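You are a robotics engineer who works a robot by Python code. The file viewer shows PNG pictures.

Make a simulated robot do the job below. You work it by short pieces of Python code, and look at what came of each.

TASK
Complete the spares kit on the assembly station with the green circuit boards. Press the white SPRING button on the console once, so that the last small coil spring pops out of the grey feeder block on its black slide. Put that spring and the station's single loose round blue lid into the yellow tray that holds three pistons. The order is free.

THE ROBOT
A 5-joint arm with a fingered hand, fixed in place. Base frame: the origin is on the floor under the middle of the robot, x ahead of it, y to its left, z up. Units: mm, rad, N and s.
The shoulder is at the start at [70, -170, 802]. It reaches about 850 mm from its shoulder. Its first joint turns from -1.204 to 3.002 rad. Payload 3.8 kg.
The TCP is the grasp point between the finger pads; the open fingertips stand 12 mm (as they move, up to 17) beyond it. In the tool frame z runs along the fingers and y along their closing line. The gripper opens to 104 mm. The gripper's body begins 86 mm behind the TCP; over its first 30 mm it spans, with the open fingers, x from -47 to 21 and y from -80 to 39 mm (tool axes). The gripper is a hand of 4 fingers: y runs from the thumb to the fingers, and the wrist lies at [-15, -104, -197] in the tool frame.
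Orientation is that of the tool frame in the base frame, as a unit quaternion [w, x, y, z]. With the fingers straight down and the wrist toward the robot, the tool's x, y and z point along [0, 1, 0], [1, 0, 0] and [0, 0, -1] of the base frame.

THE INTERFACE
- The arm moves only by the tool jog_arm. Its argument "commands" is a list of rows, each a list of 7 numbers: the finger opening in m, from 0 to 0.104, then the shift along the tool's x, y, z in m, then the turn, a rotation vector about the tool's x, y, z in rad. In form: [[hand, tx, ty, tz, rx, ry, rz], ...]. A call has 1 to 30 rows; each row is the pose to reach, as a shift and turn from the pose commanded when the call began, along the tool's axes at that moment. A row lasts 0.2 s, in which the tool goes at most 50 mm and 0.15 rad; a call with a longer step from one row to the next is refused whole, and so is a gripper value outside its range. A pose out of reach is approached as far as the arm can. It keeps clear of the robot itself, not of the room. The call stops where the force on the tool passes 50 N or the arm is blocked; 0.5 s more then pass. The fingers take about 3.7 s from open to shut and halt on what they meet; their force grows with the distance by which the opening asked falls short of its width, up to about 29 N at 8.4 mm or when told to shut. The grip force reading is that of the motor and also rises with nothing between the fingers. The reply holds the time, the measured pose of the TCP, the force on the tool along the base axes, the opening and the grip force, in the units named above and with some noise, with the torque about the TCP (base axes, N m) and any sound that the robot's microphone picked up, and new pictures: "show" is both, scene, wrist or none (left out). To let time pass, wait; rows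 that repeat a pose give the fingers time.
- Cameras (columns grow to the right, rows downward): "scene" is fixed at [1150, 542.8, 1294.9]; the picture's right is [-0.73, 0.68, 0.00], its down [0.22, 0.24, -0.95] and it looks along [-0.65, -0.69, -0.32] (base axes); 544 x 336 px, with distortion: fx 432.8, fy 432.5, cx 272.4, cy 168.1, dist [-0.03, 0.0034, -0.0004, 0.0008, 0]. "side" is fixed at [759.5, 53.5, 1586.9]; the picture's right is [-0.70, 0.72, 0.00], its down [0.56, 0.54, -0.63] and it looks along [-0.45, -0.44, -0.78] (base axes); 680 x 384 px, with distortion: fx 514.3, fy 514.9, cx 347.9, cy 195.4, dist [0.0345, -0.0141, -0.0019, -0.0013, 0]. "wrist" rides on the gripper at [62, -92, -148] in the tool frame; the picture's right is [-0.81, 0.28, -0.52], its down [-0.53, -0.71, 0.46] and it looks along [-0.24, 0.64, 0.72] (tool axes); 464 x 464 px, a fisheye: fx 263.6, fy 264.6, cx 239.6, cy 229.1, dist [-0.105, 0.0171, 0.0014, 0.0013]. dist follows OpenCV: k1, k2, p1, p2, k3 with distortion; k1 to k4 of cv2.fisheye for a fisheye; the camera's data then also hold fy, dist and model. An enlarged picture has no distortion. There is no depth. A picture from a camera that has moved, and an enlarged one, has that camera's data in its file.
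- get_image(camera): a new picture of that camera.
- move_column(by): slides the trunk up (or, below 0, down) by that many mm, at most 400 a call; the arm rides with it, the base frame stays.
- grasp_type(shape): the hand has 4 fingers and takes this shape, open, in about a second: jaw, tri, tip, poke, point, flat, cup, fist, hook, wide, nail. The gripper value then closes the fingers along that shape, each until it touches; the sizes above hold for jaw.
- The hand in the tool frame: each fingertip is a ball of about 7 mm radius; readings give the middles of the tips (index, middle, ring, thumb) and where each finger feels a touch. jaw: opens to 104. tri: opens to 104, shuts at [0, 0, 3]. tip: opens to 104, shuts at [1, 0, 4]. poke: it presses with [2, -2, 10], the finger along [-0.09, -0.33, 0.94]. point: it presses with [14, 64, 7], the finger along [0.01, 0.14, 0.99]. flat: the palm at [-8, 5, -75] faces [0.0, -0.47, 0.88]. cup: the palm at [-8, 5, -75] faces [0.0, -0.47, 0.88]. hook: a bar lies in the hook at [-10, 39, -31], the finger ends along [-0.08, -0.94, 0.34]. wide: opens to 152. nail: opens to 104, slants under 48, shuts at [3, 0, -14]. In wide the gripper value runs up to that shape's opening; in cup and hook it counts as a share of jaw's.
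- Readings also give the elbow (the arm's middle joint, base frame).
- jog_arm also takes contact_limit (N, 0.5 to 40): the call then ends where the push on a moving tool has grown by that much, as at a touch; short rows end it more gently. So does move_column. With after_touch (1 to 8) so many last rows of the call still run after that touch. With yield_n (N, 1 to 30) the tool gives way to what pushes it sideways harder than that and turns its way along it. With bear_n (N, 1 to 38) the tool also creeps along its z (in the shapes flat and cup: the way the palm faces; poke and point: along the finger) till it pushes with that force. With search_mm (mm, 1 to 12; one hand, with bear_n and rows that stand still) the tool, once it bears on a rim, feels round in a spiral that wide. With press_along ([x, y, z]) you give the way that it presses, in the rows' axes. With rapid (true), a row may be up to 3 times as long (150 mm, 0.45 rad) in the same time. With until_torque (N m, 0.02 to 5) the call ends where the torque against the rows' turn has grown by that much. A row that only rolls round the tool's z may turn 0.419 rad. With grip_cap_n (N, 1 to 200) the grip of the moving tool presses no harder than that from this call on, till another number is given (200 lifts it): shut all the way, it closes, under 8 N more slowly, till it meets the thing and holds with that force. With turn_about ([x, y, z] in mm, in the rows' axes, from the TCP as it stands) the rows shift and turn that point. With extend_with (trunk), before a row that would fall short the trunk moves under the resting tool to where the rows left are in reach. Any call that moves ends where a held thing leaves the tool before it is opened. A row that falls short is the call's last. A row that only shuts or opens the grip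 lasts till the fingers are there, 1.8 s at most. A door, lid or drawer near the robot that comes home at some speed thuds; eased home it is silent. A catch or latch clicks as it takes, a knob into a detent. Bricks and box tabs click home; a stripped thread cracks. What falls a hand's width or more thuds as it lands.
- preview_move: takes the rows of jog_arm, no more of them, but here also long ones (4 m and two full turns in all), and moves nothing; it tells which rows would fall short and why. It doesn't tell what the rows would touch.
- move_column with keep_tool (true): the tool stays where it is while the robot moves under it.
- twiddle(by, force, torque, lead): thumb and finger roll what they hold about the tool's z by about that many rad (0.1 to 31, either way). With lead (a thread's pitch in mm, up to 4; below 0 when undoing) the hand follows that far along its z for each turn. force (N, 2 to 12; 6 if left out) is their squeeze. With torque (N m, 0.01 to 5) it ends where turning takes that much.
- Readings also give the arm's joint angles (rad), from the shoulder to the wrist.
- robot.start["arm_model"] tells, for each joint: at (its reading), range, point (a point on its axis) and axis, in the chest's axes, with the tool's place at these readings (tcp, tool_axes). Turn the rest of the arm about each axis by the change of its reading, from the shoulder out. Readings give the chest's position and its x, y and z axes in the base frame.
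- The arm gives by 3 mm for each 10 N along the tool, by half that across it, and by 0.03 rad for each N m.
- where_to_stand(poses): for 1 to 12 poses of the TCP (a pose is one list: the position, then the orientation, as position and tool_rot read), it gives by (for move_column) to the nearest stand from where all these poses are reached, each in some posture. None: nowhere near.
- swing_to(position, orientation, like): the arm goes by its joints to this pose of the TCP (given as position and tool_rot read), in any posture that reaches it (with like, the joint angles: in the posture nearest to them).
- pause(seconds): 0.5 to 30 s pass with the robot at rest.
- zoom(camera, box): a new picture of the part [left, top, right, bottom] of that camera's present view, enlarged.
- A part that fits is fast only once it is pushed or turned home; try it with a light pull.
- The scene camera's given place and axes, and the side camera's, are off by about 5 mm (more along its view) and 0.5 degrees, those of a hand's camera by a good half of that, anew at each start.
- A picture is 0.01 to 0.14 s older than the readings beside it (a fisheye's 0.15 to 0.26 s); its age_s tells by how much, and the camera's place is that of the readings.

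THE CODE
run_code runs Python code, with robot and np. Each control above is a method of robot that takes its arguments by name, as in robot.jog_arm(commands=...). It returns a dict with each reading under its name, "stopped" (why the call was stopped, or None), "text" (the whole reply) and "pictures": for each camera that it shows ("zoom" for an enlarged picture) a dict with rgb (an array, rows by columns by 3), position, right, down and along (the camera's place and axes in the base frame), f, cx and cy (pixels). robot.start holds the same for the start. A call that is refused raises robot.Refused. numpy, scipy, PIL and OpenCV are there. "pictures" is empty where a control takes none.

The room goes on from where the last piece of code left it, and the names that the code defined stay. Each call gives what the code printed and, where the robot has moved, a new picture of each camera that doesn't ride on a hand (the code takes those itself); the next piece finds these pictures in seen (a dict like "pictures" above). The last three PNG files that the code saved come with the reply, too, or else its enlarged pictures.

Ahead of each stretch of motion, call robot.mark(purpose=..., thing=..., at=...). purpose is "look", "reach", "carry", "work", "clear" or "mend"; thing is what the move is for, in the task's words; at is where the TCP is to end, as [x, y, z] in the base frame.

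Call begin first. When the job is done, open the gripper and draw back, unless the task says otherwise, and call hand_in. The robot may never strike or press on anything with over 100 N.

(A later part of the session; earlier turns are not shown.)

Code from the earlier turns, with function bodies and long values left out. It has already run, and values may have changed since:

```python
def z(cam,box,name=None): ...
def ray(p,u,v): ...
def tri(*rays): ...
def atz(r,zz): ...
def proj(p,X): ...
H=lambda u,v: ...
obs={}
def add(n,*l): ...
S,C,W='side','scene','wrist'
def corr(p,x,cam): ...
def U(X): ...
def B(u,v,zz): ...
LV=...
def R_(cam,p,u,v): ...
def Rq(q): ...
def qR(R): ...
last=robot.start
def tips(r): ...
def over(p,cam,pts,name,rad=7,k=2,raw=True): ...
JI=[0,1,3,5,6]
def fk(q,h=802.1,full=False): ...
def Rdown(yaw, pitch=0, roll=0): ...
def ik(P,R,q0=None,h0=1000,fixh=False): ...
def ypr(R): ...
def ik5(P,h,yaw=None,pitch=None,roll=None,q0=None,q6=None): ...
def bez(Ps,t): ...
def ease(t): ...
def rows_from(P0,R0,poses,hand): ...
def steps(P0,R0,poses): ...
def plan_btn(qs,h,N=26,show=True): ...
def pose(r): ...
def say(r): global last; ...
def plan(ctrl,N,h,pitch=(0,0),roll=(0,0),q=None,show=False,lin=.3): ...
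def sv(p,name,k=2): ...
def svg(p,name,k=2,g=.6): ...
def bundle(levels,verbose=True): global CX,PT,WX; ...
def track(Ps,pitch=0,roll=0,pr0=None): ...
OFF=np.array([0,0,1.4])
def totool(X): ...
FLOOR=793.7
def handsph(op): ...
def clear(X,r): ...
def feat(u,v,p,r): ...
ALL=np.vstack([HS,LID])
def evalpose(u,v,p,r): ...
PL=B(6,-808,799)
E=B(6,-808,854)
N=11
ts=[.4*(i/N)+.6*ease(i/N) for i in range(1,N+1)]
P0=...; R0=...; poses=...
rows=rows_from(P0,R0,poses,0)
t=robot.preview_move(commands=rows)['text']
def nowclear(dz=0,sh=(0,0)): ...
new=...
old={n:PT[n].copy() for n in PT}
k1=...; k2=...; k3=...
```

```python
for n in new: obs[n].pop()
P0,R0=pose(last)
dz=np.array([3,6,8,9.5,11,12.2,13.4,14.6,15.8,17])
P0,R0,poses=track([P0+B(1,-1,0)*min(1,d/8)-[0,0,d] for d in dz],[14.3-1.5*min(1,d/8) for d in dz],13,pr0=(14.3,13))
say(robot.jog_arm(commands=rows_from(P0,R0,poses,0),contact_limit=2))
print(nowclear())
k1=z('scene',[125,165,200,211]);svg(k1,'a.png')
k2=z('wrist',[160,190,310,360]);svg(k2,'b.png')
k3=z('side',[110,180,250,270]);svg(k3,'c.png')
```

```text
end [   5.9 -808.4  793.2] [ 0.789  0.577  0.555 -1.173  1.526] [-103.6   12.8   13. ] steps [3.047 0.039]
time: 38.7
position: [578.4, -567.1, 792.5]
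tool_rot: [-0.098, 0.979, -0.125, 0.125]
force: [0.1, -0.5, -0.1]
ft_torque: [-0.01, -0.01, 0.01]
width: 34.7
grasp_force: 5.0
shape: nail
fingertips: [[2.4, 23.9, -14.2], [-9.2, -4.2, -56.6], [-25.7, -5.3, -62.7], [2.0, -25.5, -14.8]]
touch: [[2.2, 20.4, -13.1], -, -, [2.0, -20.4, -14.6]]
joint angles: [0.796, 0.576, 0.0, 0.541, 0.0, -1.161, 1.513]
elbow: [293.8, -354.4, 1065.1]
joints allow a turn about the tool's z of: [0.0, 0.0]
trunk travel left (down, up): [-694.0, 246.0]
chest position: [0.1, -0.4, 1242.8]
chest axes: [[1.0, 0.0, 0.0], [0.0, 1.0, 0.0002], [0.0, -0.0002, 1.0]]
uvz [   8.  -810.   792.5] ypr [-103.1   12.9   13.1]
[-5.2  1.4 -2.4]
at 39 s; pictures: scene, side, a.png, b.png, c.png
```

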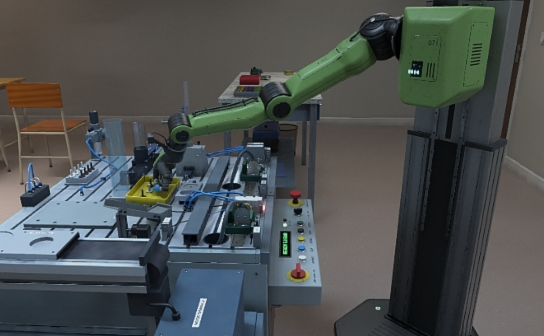

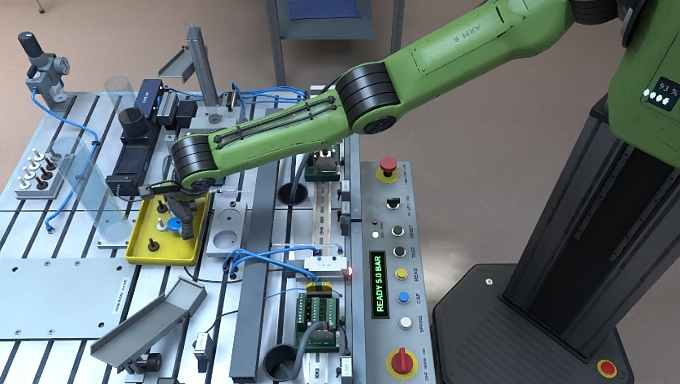

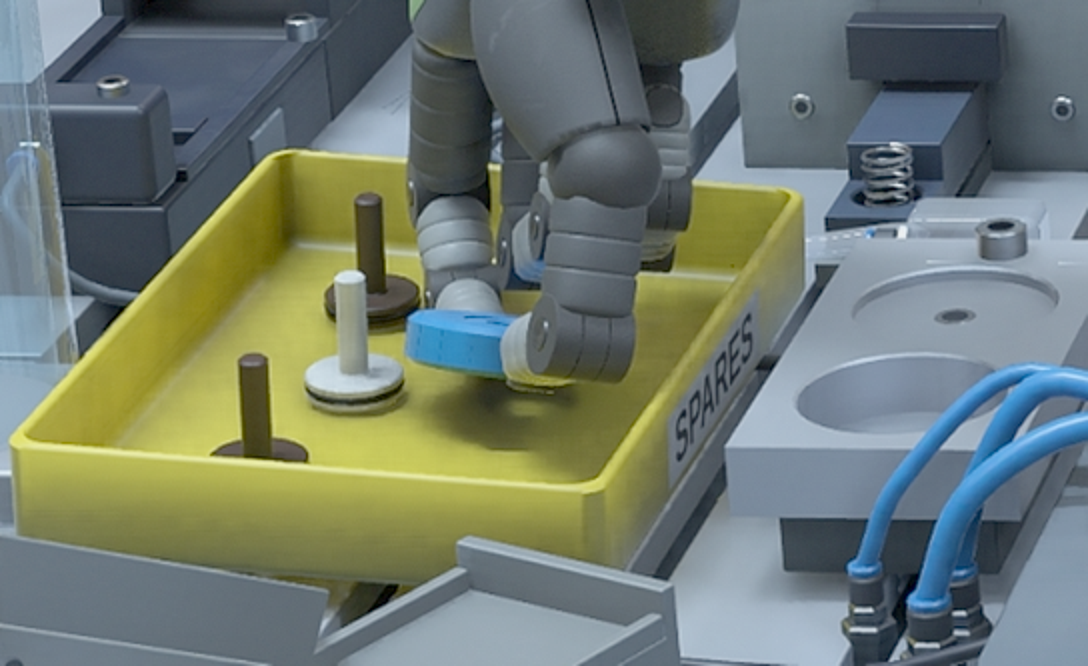

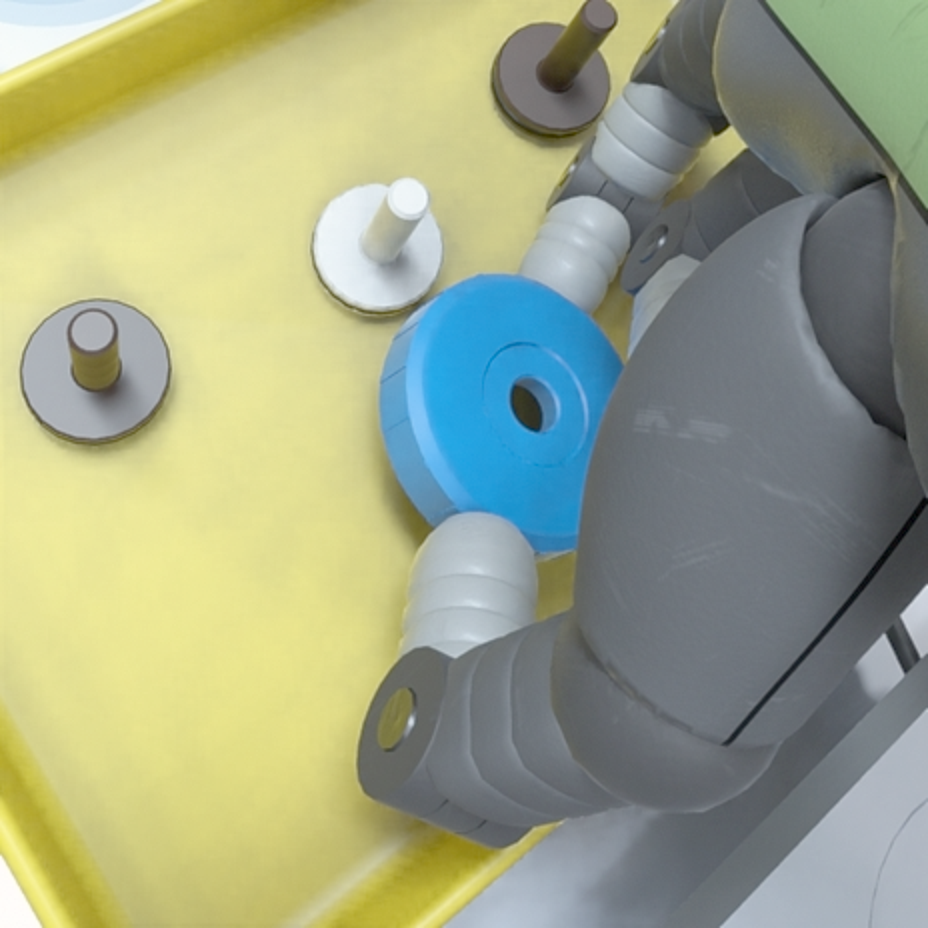

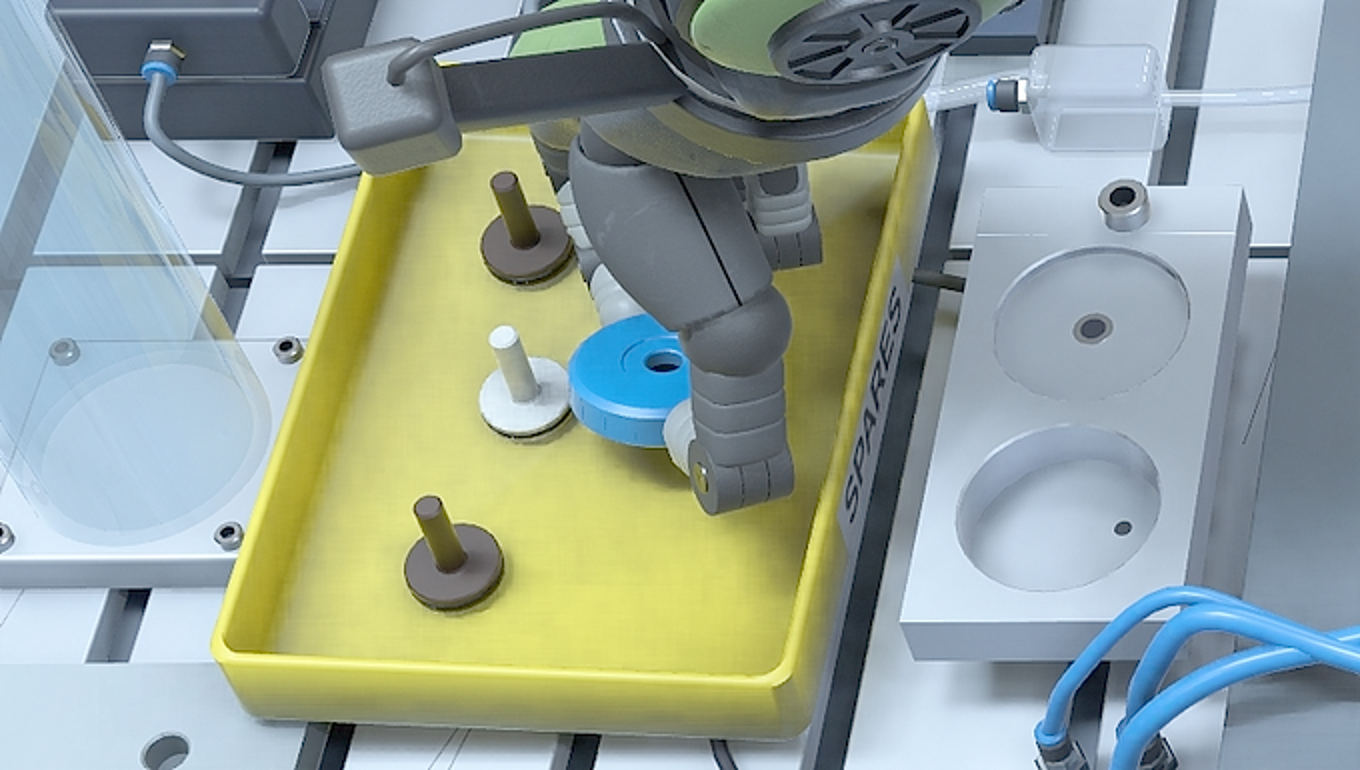

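```python
k1=z('scene',[125,165,200,211]);k2=z('wrist',[160,190,310,360]);k3=z('side',[110,180,250,270]);svg(k2,'b.png')
for n,uv in {'p1':(599,16),'p2':(408,198),'p3':(93,331)}.items():
    print(n,(proj(corr(k2,CX[W],W),PT[n])[0]*2+.5-uv).round(1))
P0,R0=pose(last)
for n,l in [('thumbJ',[(C,k1,(541,331)),(W,k2,(397,719)),(S,k3,(701,476))]),('thumbJ_CS',[(C,k1,(541,331)),(S,k3,(701,476))]),('lid',[(W,k2,(535,404)),(S,k3,(663,361))]),('p2base',[(C,k1,(354,372)),(W,k2,(378,247)),(S,k3,(527,395))]),('p3base',[(W,k2,(96,370)),(S,k3,(454,563))]),('p1base',[(W,k2,(552,78)),(S,k3,(527,241))])]:
    X,e=tri(*[R_(c,p,*H(*uv)) for c,p,uv in l]);print(n,U(X).round(1),totool(X),e)
k4=z('scene',[143,178,173,197]);svg(k4,'a.png')
```

```text
p1 [-2.2 -7.8]
p2 [ 1.1 -7.8]
p3 [ 0.8 -9.5]
thumbJ [  43.8 -790.4  825. ] [  7.7 -47.3 -22.8] [0.4, 0.5, 0.4]
thumbJ_CS [  43.  -791.   824.3] [  7.6 -46.1 -22.3] [0.0, 0.0]
lid [   3.5 -809.8  812. ] [  2.3  -1.1 -21.2] [0.3, 0.3]
p2base [   3.4 -843.4  798.5] [27.9 19.4 -5.8] [0.4, 0.4, 0.3]
p3base [  47.4 -849.   798.7] [ 53.6 -14.2   7.8] [0.2, 0.2]
p1base [ -35.7 -850.5  804. ] [ 16.8  54.1 -22.4] [0.1, 0.1]
at 39 s; pictures: b.png, a.png
```

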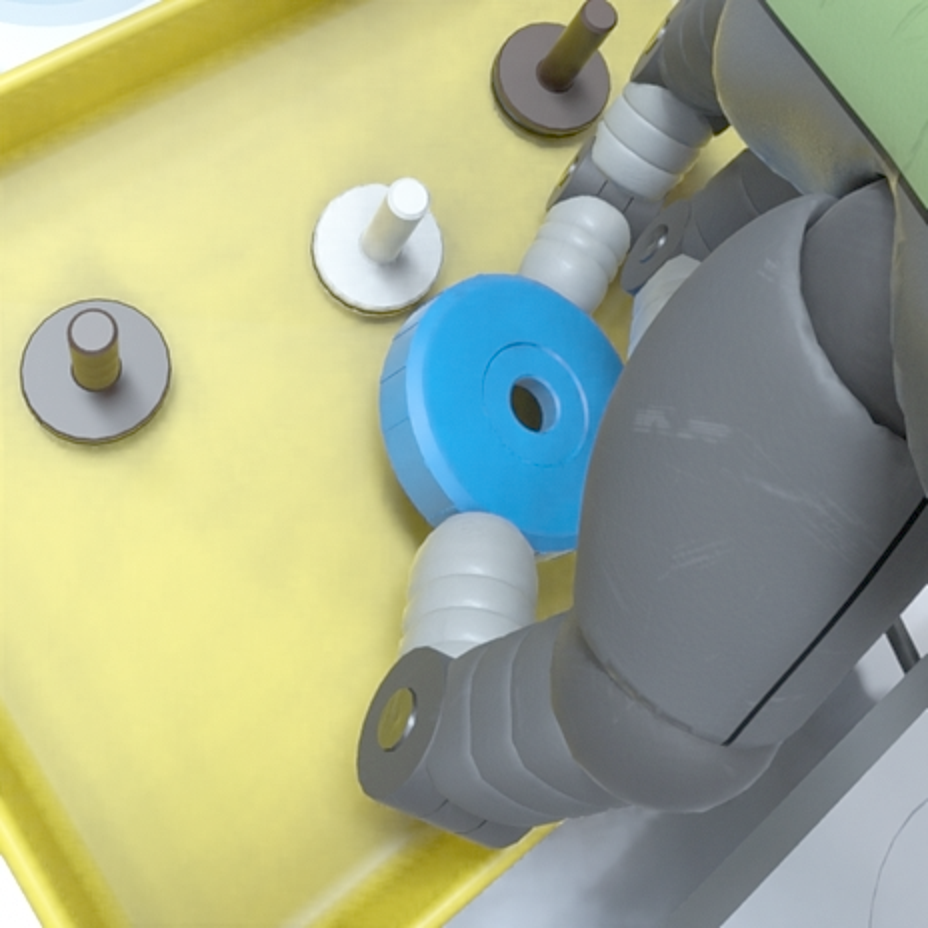

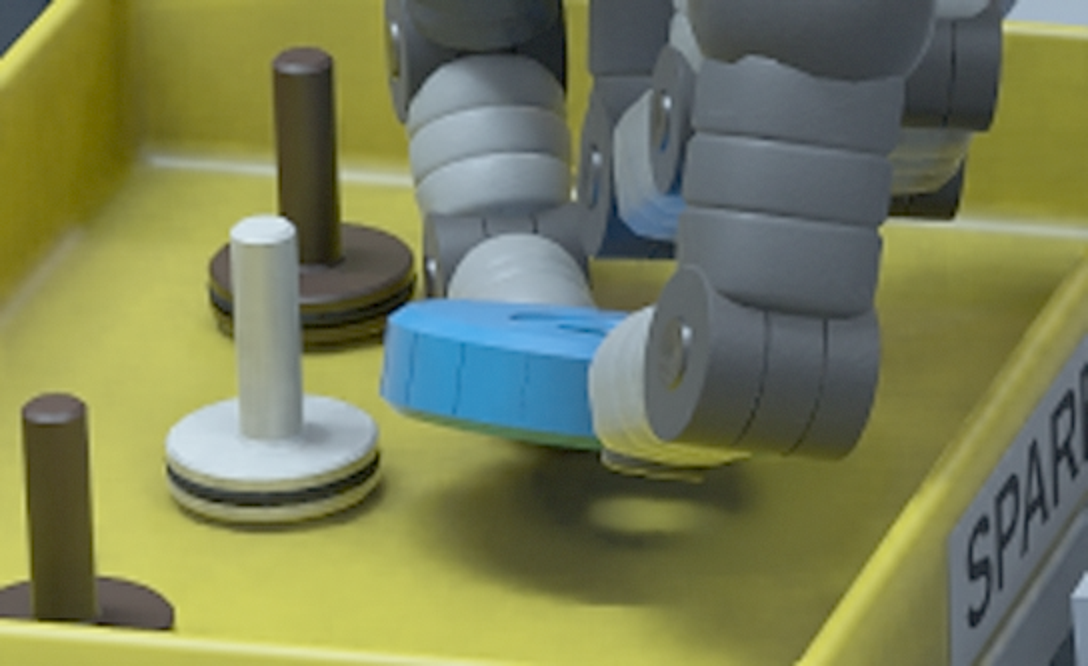

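```python
P0,R0=pose(last)
dz=np.array([1,2,3,4,5,6,7])
P0,R0,poses=track([P0+B(1,2,0)*min(1,d/2)-[0,0,d] for d in dz],12.8,13)
say(robot.jog_arm(commands=rows_from(P0,R0,poses,0),contact_limit=1.5))
k1=z('scene',[135,172,185,204]);svg(k1,'a.png')
k2=z('wrist',[160,190,310,360]);svg(k2,'b.png')
k3=z('side',[110,180,250,270]);svg(k3,'c.png')
```

```text
end [   9.  -808.   785.5] [ 0.798  0.57   0.516 -1.127  1.495] [-101.6   12.8   13. ] steps [1.5   0.003]
time: 39.9
position: [576.6, -565.5, 792.1]
tool_rot: [-0.096, 0.98, -0.125, 0.125]
force: [0.1, -0.2, 1.2]
ft_torque: [-0.06, 0.04, -0.01]
width: 34.7
grasp_force: 4.8
shape: nail
fingertips: [[2.4, 23.9, -14.2], [-9.2, -4.2, -56.6], [-25.7, -5.3, -62.7], [2.0, -25.5, -14.8]]
touch: [[1.1, 21.1, -13.5], -, -, [2.4, -19.5, -14.2]]
joint angles: [0.782, 0.574, 0.0, 0.564, 0.0, -1.173, 1.52]
elbow: [294.1, -355.0, 1063.1]
joints allow a turn about the tool's z of: [0.0, 0.0]
trunk travel left (down, up): [-695.0, 245.0]
chest position: [0.0, -0.2, 1242.8]
chest axes: [[1.0, 0.0, 0.0001], [0.0, 1.0, 0.0], [-0.0001, 0.0, 1.0]]
stopped in row 4: the force on the tool changed by as much as was asked; the commanded pose now lies on the row's line, as far along as the tool got
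uvz [   7.8 -807.6  792.1] ypr [-103.1   12.7   13.1]
at 40 s; pictures: scene, side, a.png, b.png, c.png
```

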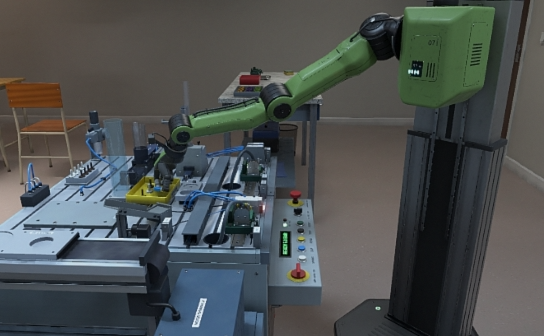

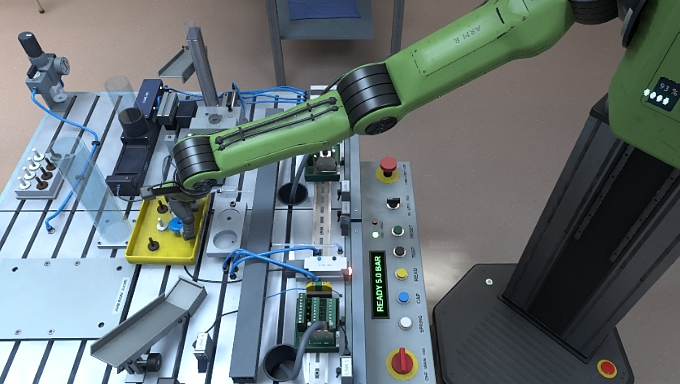

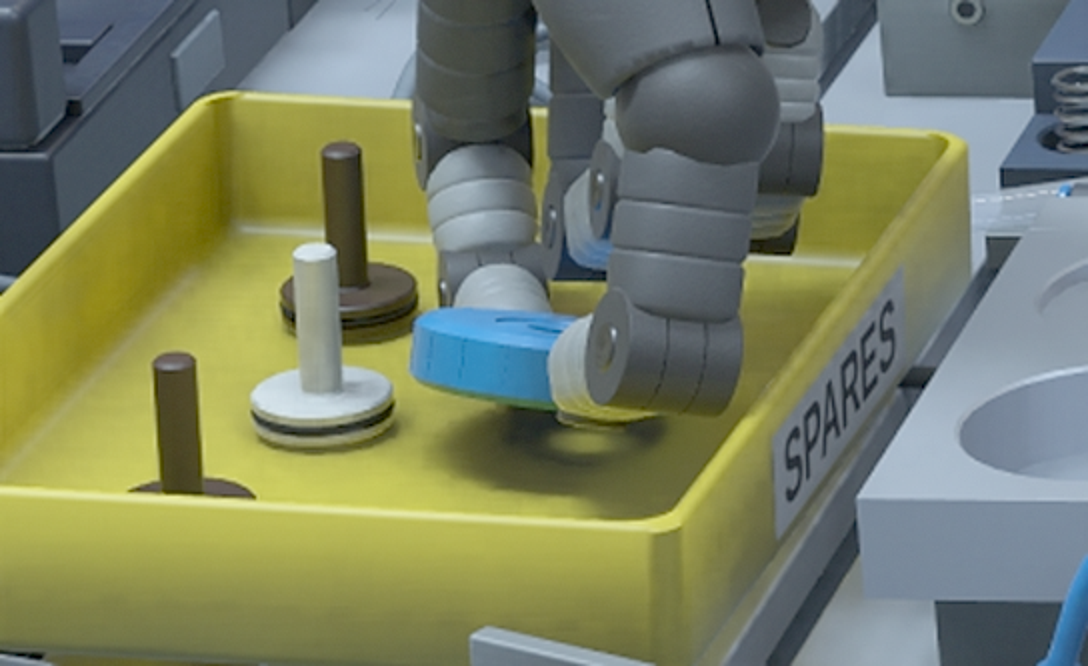

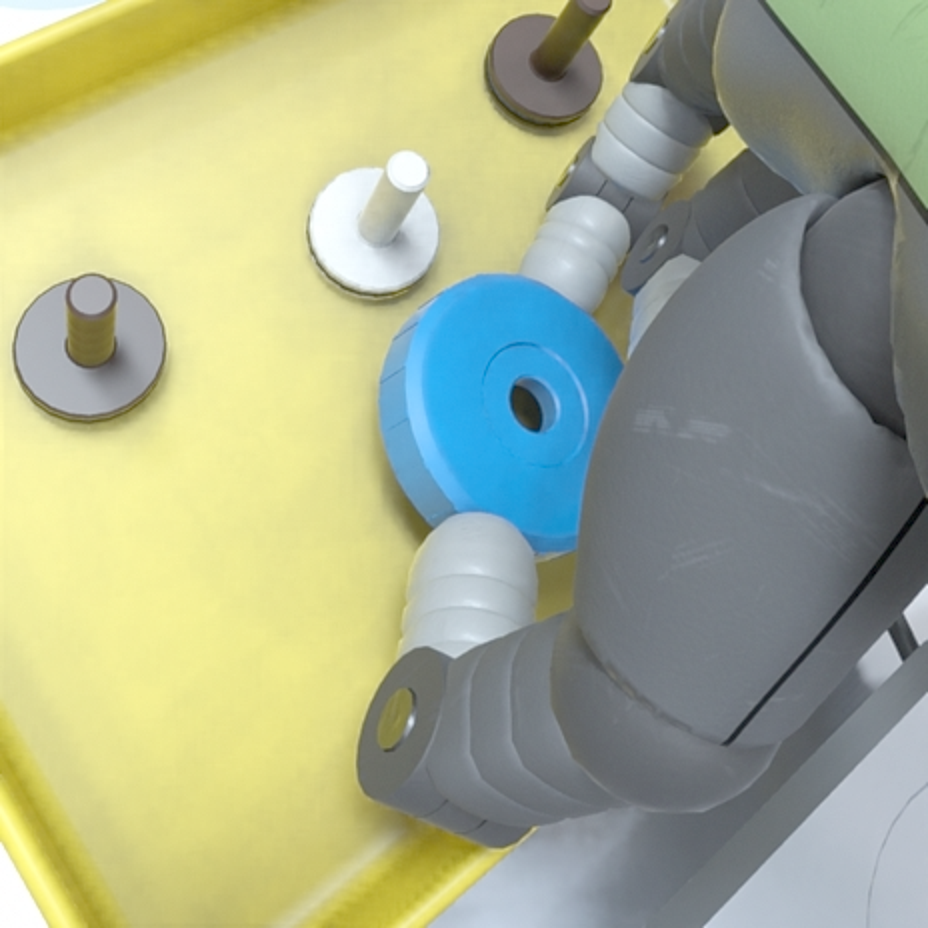

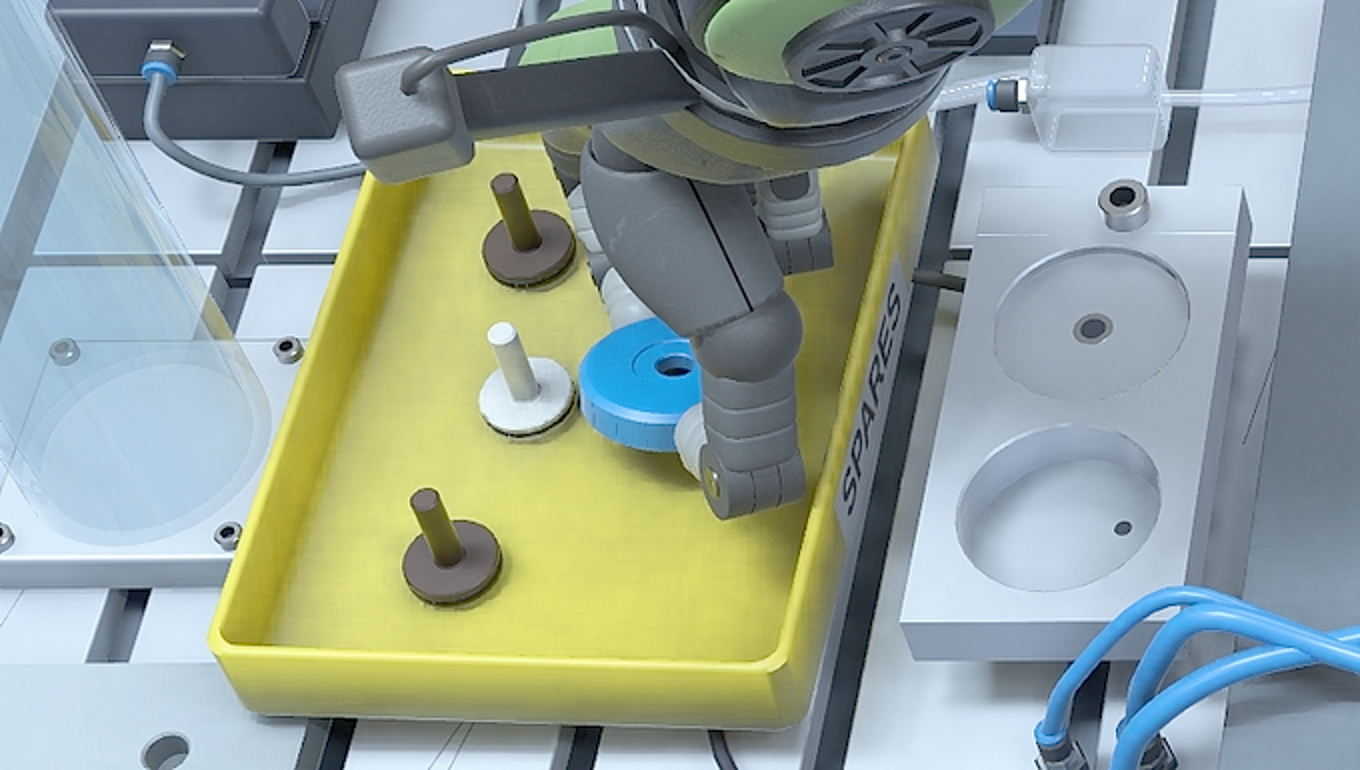

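```python
P0,R0=pose(last)
robot.mark(purpose='clear',thing='round blue lid',at=[float(P0[0]),float(P0[1]),875.])
poses=[(P0+[0,0,d],R0) for d in (1,1.8,1.8,1.8)]
say(robot.jog_arm(commands=rows_from(P0,R0,poses,[0,0,41,46])))
k1=z('scene',[120,168,195,212]);svg(k1,'a.png')
k2=z('wrist',[160,190,310,360]);svg(k2,'b.png')
k3=z('side',[110,180,250,270]);svg(k3,'c.png')
```

```text
time: 41.4
position: [577.1, -566.7, 795.0]
tool_rot: [-0.096, 0.98, -0.125, 0.123]
force: [0.4, 0.8, -0.3]
mean force: [-0.12, 0.12, 0.32]
ft_torque: [-0.02, -0.01, -0.03]
width: 44.0
grasp_force: 0.0
shape: nail
fingertips: [[2.3, 28.3, -14.0], [-9.2, -4.2, -56.6], [-25.7, -5.3, -62.7], [1.3, -29.5, -15.3]]
touch: [[0.1, 30.9, -7.3], -, -, -]
joint angles: [0.784, 0.576, 0.0, 0.569, 0.0, -1.18, 1.52]
elbow: [288.6, -355.7, 1063.4]
joints allow a turn about the tool's z of: [0.0, 0.0]
trunk travel left (down, up): [-695.0, 245.0]
chest position: [0.1, -0.4, 1242.8]
chest axes: [[1.0, 0.0, 0.0], [0.0, 1.0, 0.0002], [0.0, -0.0002, 1.0]]
uvz [   7.4 -808.8  795. ] ypr [-103.1   12.6   12.8]
at 41 s; pictures: scene, side, a.png, b.png, c.png
```

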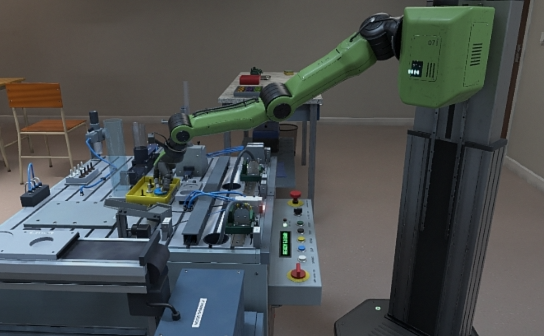

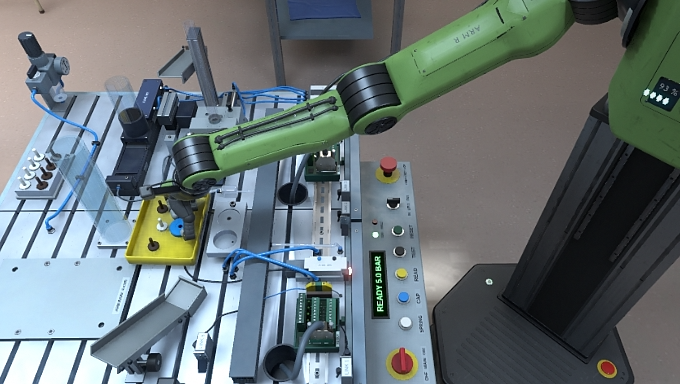

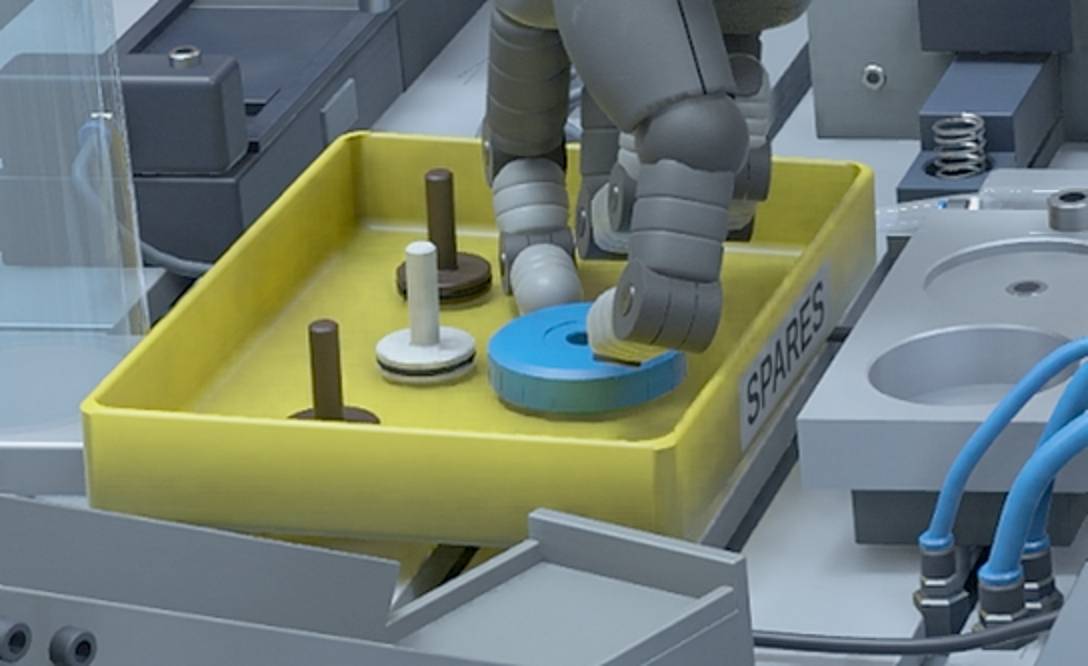

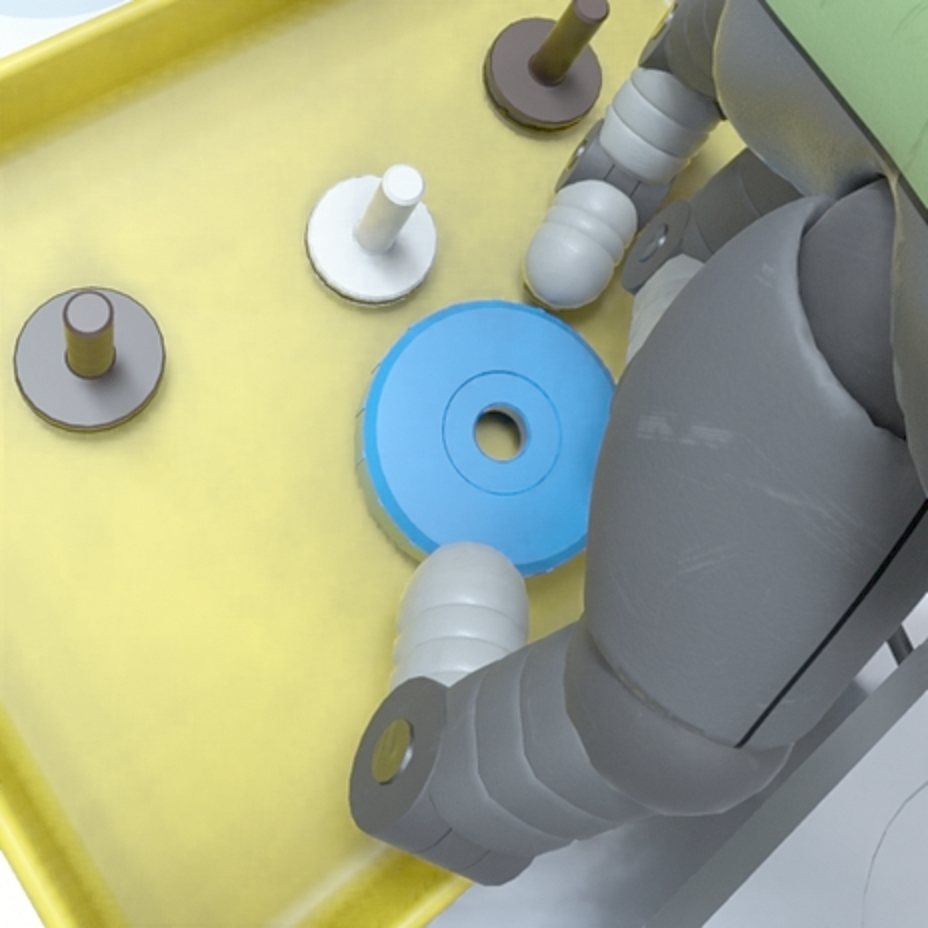

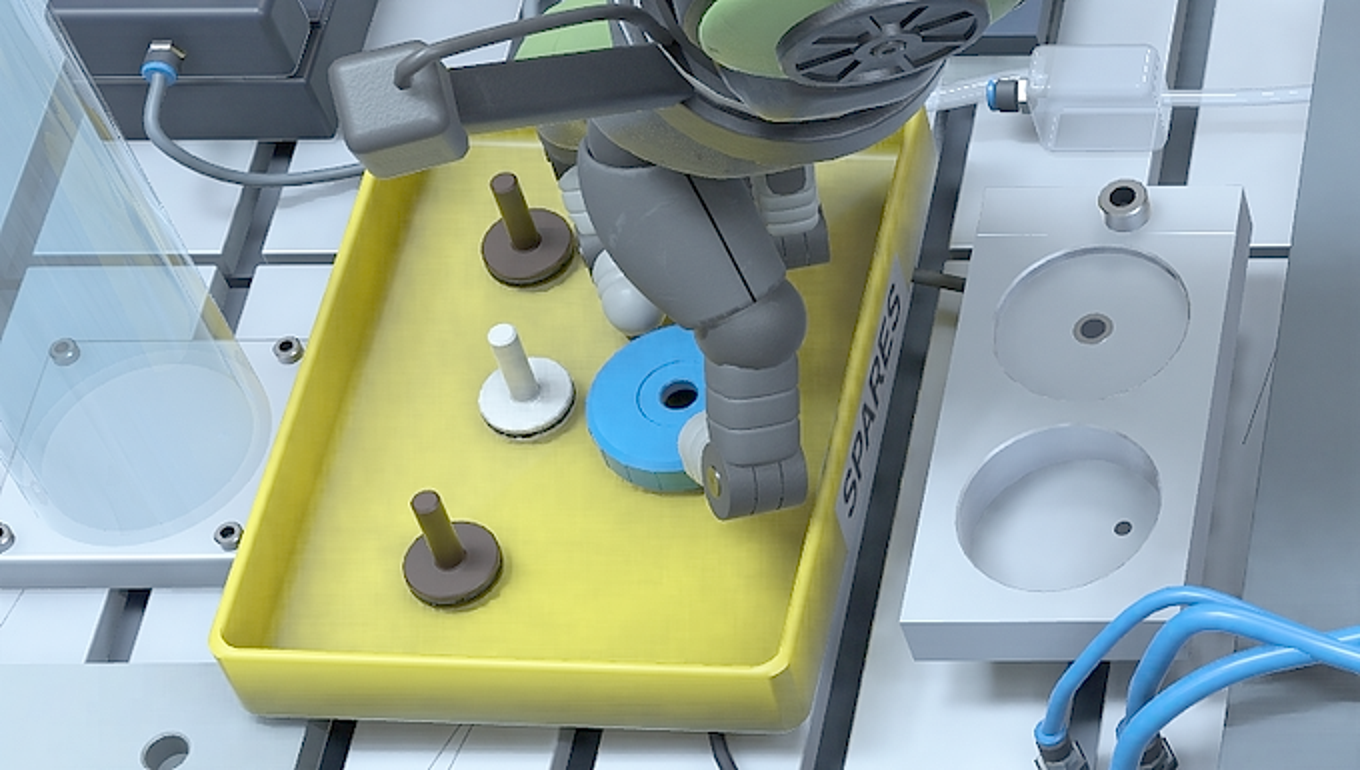

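```python
for h in (1315,1325,1335):
    q,a_,e=ik5(PT['springtop']+[0,0,0],h,-46,0,None,[.35,.66,0,.8,0,-.8,.5]);print(h,q[JI],a_.round(1),round(e,1))
    q,a2,e=ik5(B(-42,-803,807),h,None,0,a_[2],[.6,.6,0,.6,0,-.7,.4]);print('   tray',q[JI],a2.round(1),round(e,1))
say(robot.move_column(by=80))
k1=z('scene',[112,160,202,216]);sv(k1,'a.png')
k3=z('side',[100,180,260,272]);sv(k3,'c.png')
```

```text
1315 [ 0.299  0.687  0.924 -0.944  0.563] [-46.    0.  -21.3] 0.0
   tray [ 0.565  0.588  0.63  -0.713  0.203] [-30.2   0.  -21.3] 0.0
1325 [ 0.311  0.677  0.877 -0.899  0.565] [-46.    0.  -20.4] 0.0
   tray [ 0.598  0.58   0.543 -0.652  0.197] [-30.4  -0.  -20.4] 0.0
1335 [ 0.324  0.667  0.826 -0.852  0.565] [-46.    0.  -19.6] 0.0
   tray [ 0.646  0.572  0.426 -0.573  0.181] [-30.4  -0.  -19.6] 0.0
time: 42.9
position: [576.1, -566.3, 871.4]
tool_rot: [-0.097, 0.98, -0.125, 0.123]
force: [0.6, -0.6, -0.1]
ft_torque: [0.02, 0.01, 0.01]
width: 45.3
grasp_force: 0.0
shape: nail
fingertips: [[0.9, 29.5, -14.6], [-9.0, -4.1, -48.3], [-24.9, -7.2, -56.2], [1.3, -29.5, -15.3]]
joint angles: [0.784, 0.576, 0.0, 0.562, 0.0, -1.173, 1.52]
elbow: [292.9, -354.6, 1141.9]
trunk travel left (down, up): [-775.0, 165.0]
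chest position: [1.0, -0.5, 1322.3]
chest axes: [[1.0, 0.0, -0.0003], [0.0, 1.0, 0.0005], [0.0003, -0.0005, 1.0]]
uvz [   6.9 -807.8  871.4] ypr [-103.1   12.8   12.8]
at 43 s; pictures: scene, side, a.png, c.png
```

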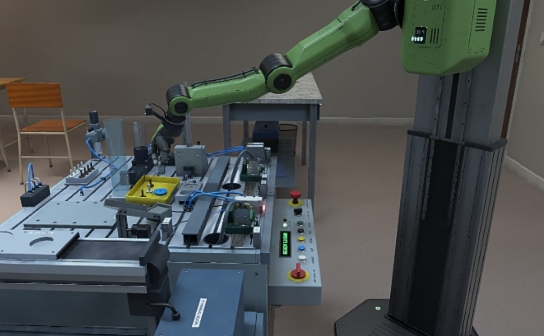

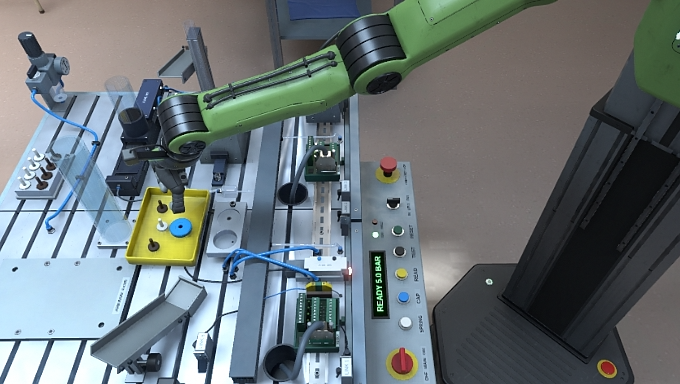

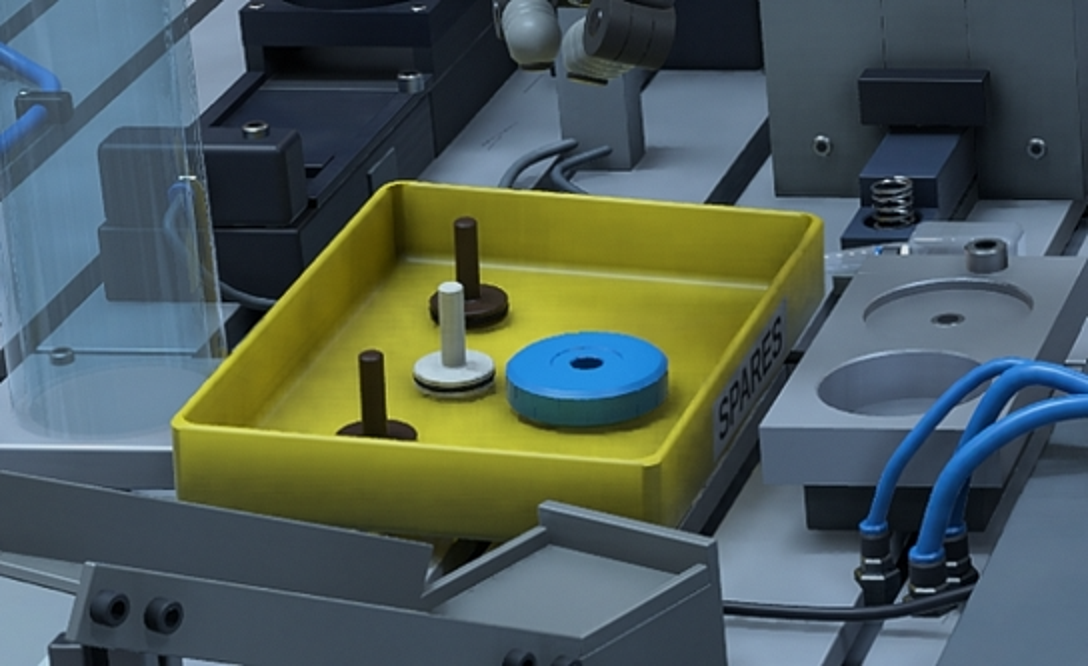

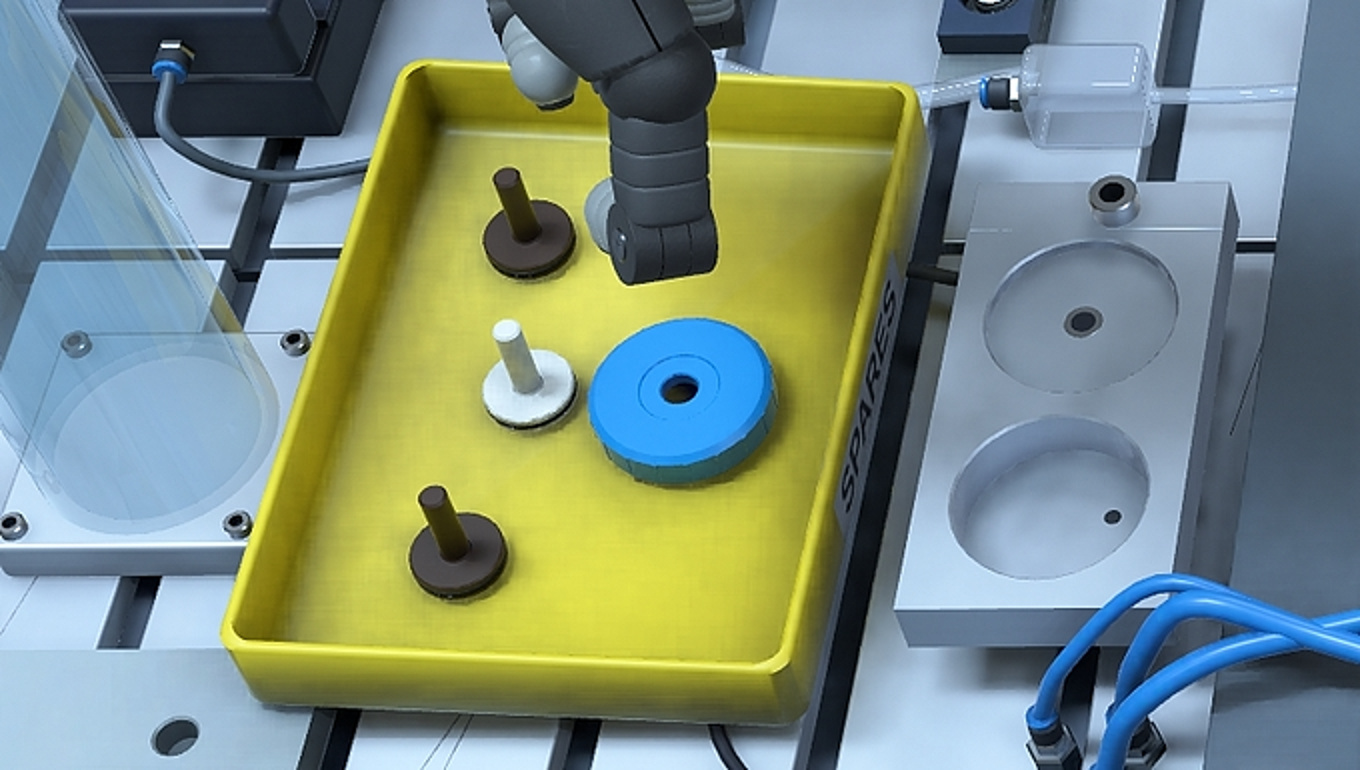

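```python
SP=PT['springtop'].copy()
BOX=np.array([(x,y,zz) for x in (-47,24) for y in np.linspace(-68,50,7) for zz in np.linspace(-129,-28,5)]+[(x,y,zz) for x in (-10,10) for y in (-60,-30,30,60) for zz in (-20,10)]+[(-15+x,-104+y,-197+zz) for x in (-50,50) for y in (-50,50) for zz in (-50,50)])
def feedclear(P,R):
    X=U(BOX@R.T+P)
    d=np.maximum(np.maximum(np.array([-300,-806,770])-X,X-np.array([-173,-712,882])),0)
    return round(np.linalg.norm(d,axis=1).min()),round(np.linalg.norm(X[:,:2]-[-199,-759],axis=1).min()-10),round(np.linalg.norm(X[:,:2]-[13,-926],axis=1).min()-30)
P0,R0=pose(last);E=SP+B(10,0,28);N=14
ts=[.4*(i/N)+.6*ease(i/N) for i in range(1,N+1)];tr=[1-(1-t)**1.3 for t in ts]
def mk():
    P0,R0=pose(last)
    return track([bez([P0,P0+B(-40,18,0),E+B(12,-3,30),E],t) for t in ts],[12.8*(1-t) for t in tr],[12.8-(12.8+22)*t for t in tr],pr0=(12.8,12.8))
P0,R0,poses=mk()
print([feedclear(*p) for p in poses])
t=robot.preview_move(commands=rows_from(P0,R0,poses,45))['text'];print(t)
if t.startswith('every row') and steps(P0,R0,poses)[:,1].max()<.148 and min(min(feedclear(*p)) for p in poses)>15:
    robot.mark(purpose='reach',thing='small coil spring',at=[float(v) for v in SP])
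    say(robot.grasp_type(shape='tip'))
    P0,R0,poses=mk()
    say(robot.jog_arm(commands=rows_from(P0,R0,poses,list(np.linspace(90,21,12))+[21]*2)))
    print(U(tips(last)))
```

```text
end [-112.9 -759.3  829.8] [ 0.294  0.696  1.013 -1.035  0.559] [-46.1   0.  -22. ] steps [14.736  0.119]
[(98, 95, 58), (93, 93, 60), (86, 91, 63), (77, 90, 68), (66, 89, 71), (56, 82, 71), (47, 74, 73), (39, 67, 76), (33, 60, 79), (29, 54, 84), (26, 49, 89), (26, 46, 93), (26, 45, 96), (26, 44, 98)]
every row is in reach
fingertips at the last pose, as now bent (base frame): [[483.0, -633.0, 845.0], [462.0, -606.0, 880.0], [451.0, -613.0, 893.0], [441.0, -590.0, 846.0]]
time: 43.8
position: [575.9, -567.2, 872.8]
tool_rot: [-0.097, 0.98, -0.126, 0.123]
force: [-0.2, 0.1, -0.9]
ft_torque: [0.01, -0.02, 0.0]
width: 103.4
grasp_force: 0.2
shape: tip
fingertips: [[0.0, 57.7, 1.6], [-9.0, -4.1, -48.3], [-24.9, -7.2, -56.2], [1.5, -58.9, 1.7]]
joint angles: [0.784, 0.576, 0.0, 0.564, 0.0, -1.175, 1.52]
elbow: [292.9, -354.6, 1141.9]
trunk travel left (down, up): [-775.0, 165.0]
chest position: [0.7, -0.1, 1322.3]
chest axes: [[1.0, 0.0, 0.0], [0.0, 1.0, 0.0002], [0.0, -0.0002, 1.0]]
uvz [   6.2 -808.3  872.8] ypr [-103.2   12.8   12.8]
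end [-112.9 -759.3  829.8] [ 0.294  0.696  1.013 -1.035  0.559] [-46.1   0.  -22. ] steps [14.709  0.119]
time: 47.1
position: [458.4, -615.6, 831.2]
tool_rot: [0.07, 0.908, 0.371, -0.179]
force: [0.4, -0.4, 0.4]
ft_torque: [0.02, -0.01, -0.01]
width: 19.8
grasp_force: 0.1
shape: tip
fingertips: [[0.5, 14.2, 3.6], [-9.0, -4.1, -48.3], [-24.9, -7.2, -56.2], [-0.3, -16.4, 1.6]]
joint angles: [0.295, 0.695, 0.0, 1.014, 0.0, -1.037, 0.55]
elbow: [174.6, -385.0, 1081.6]
joints allow a turn about the tool's z of: [0.0, 0.0]
trunk travel left (down, up): [-775.0, 165.0]
chest position: [0.7, -0.2, 1322.3]
chest axes: [[1.0, 0.0, 0.0], [0.0, 1.0, 0.0003], [0.0, -0.0003, 1.0]]
uvz [-111.2 -759.4  831.2] ypr [-45.6   0.3 -22.2]
[[-112.205 -773.602  827.597]
 [-101.224 -755.714  879.348]
 [-112.934 -752.564  892.681]
 [-111.863 -743.017  829.925]]
at 47 s; pictures: scene, side
```

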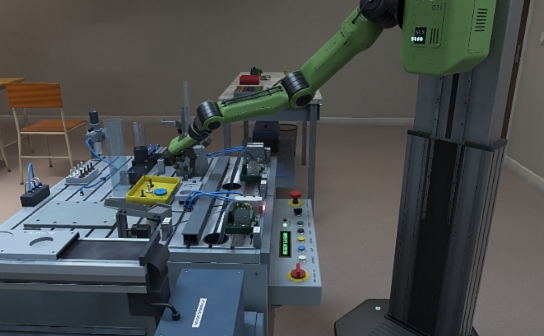

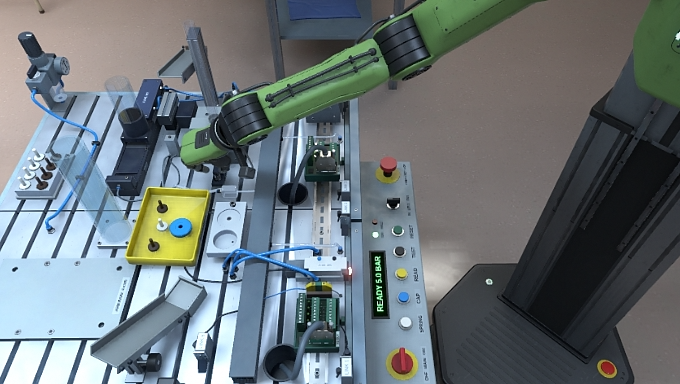

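```python
k1=z('scene',[168,158,206,184]);svg(k1,'a.png')
k2=z('wrist',[195,245,270,320]);svg(k2,'b.png')
k3=z('side',[192,155,248,192]);svg(k3,'c.png')
print(proj(corr(k2,CX[W],W),[PT['springtop'],PT['slideendL'],PT['stepL'],PT['stepR']])*2+.5)
for c,p in ((C,k1),(W,k2),(S,k3)): print(c,proj(corr(p,CX[c],c),tips(last)[[0,3]])*2+.5)
```

```text
[[266.499 552.803]
 [ 78.161 298.08 ]
 [375.469 478.475]
 [274.925 751.613]]
scene [[377.673 288.942]
 [615.041 275.733]]
wrist [[527.362 244.751]
 [408.48  660.717]]
side [[401.93  317.091]
 [717.881 302.006]]
at 47 s; pictures: a.png, b.png, c.png
```

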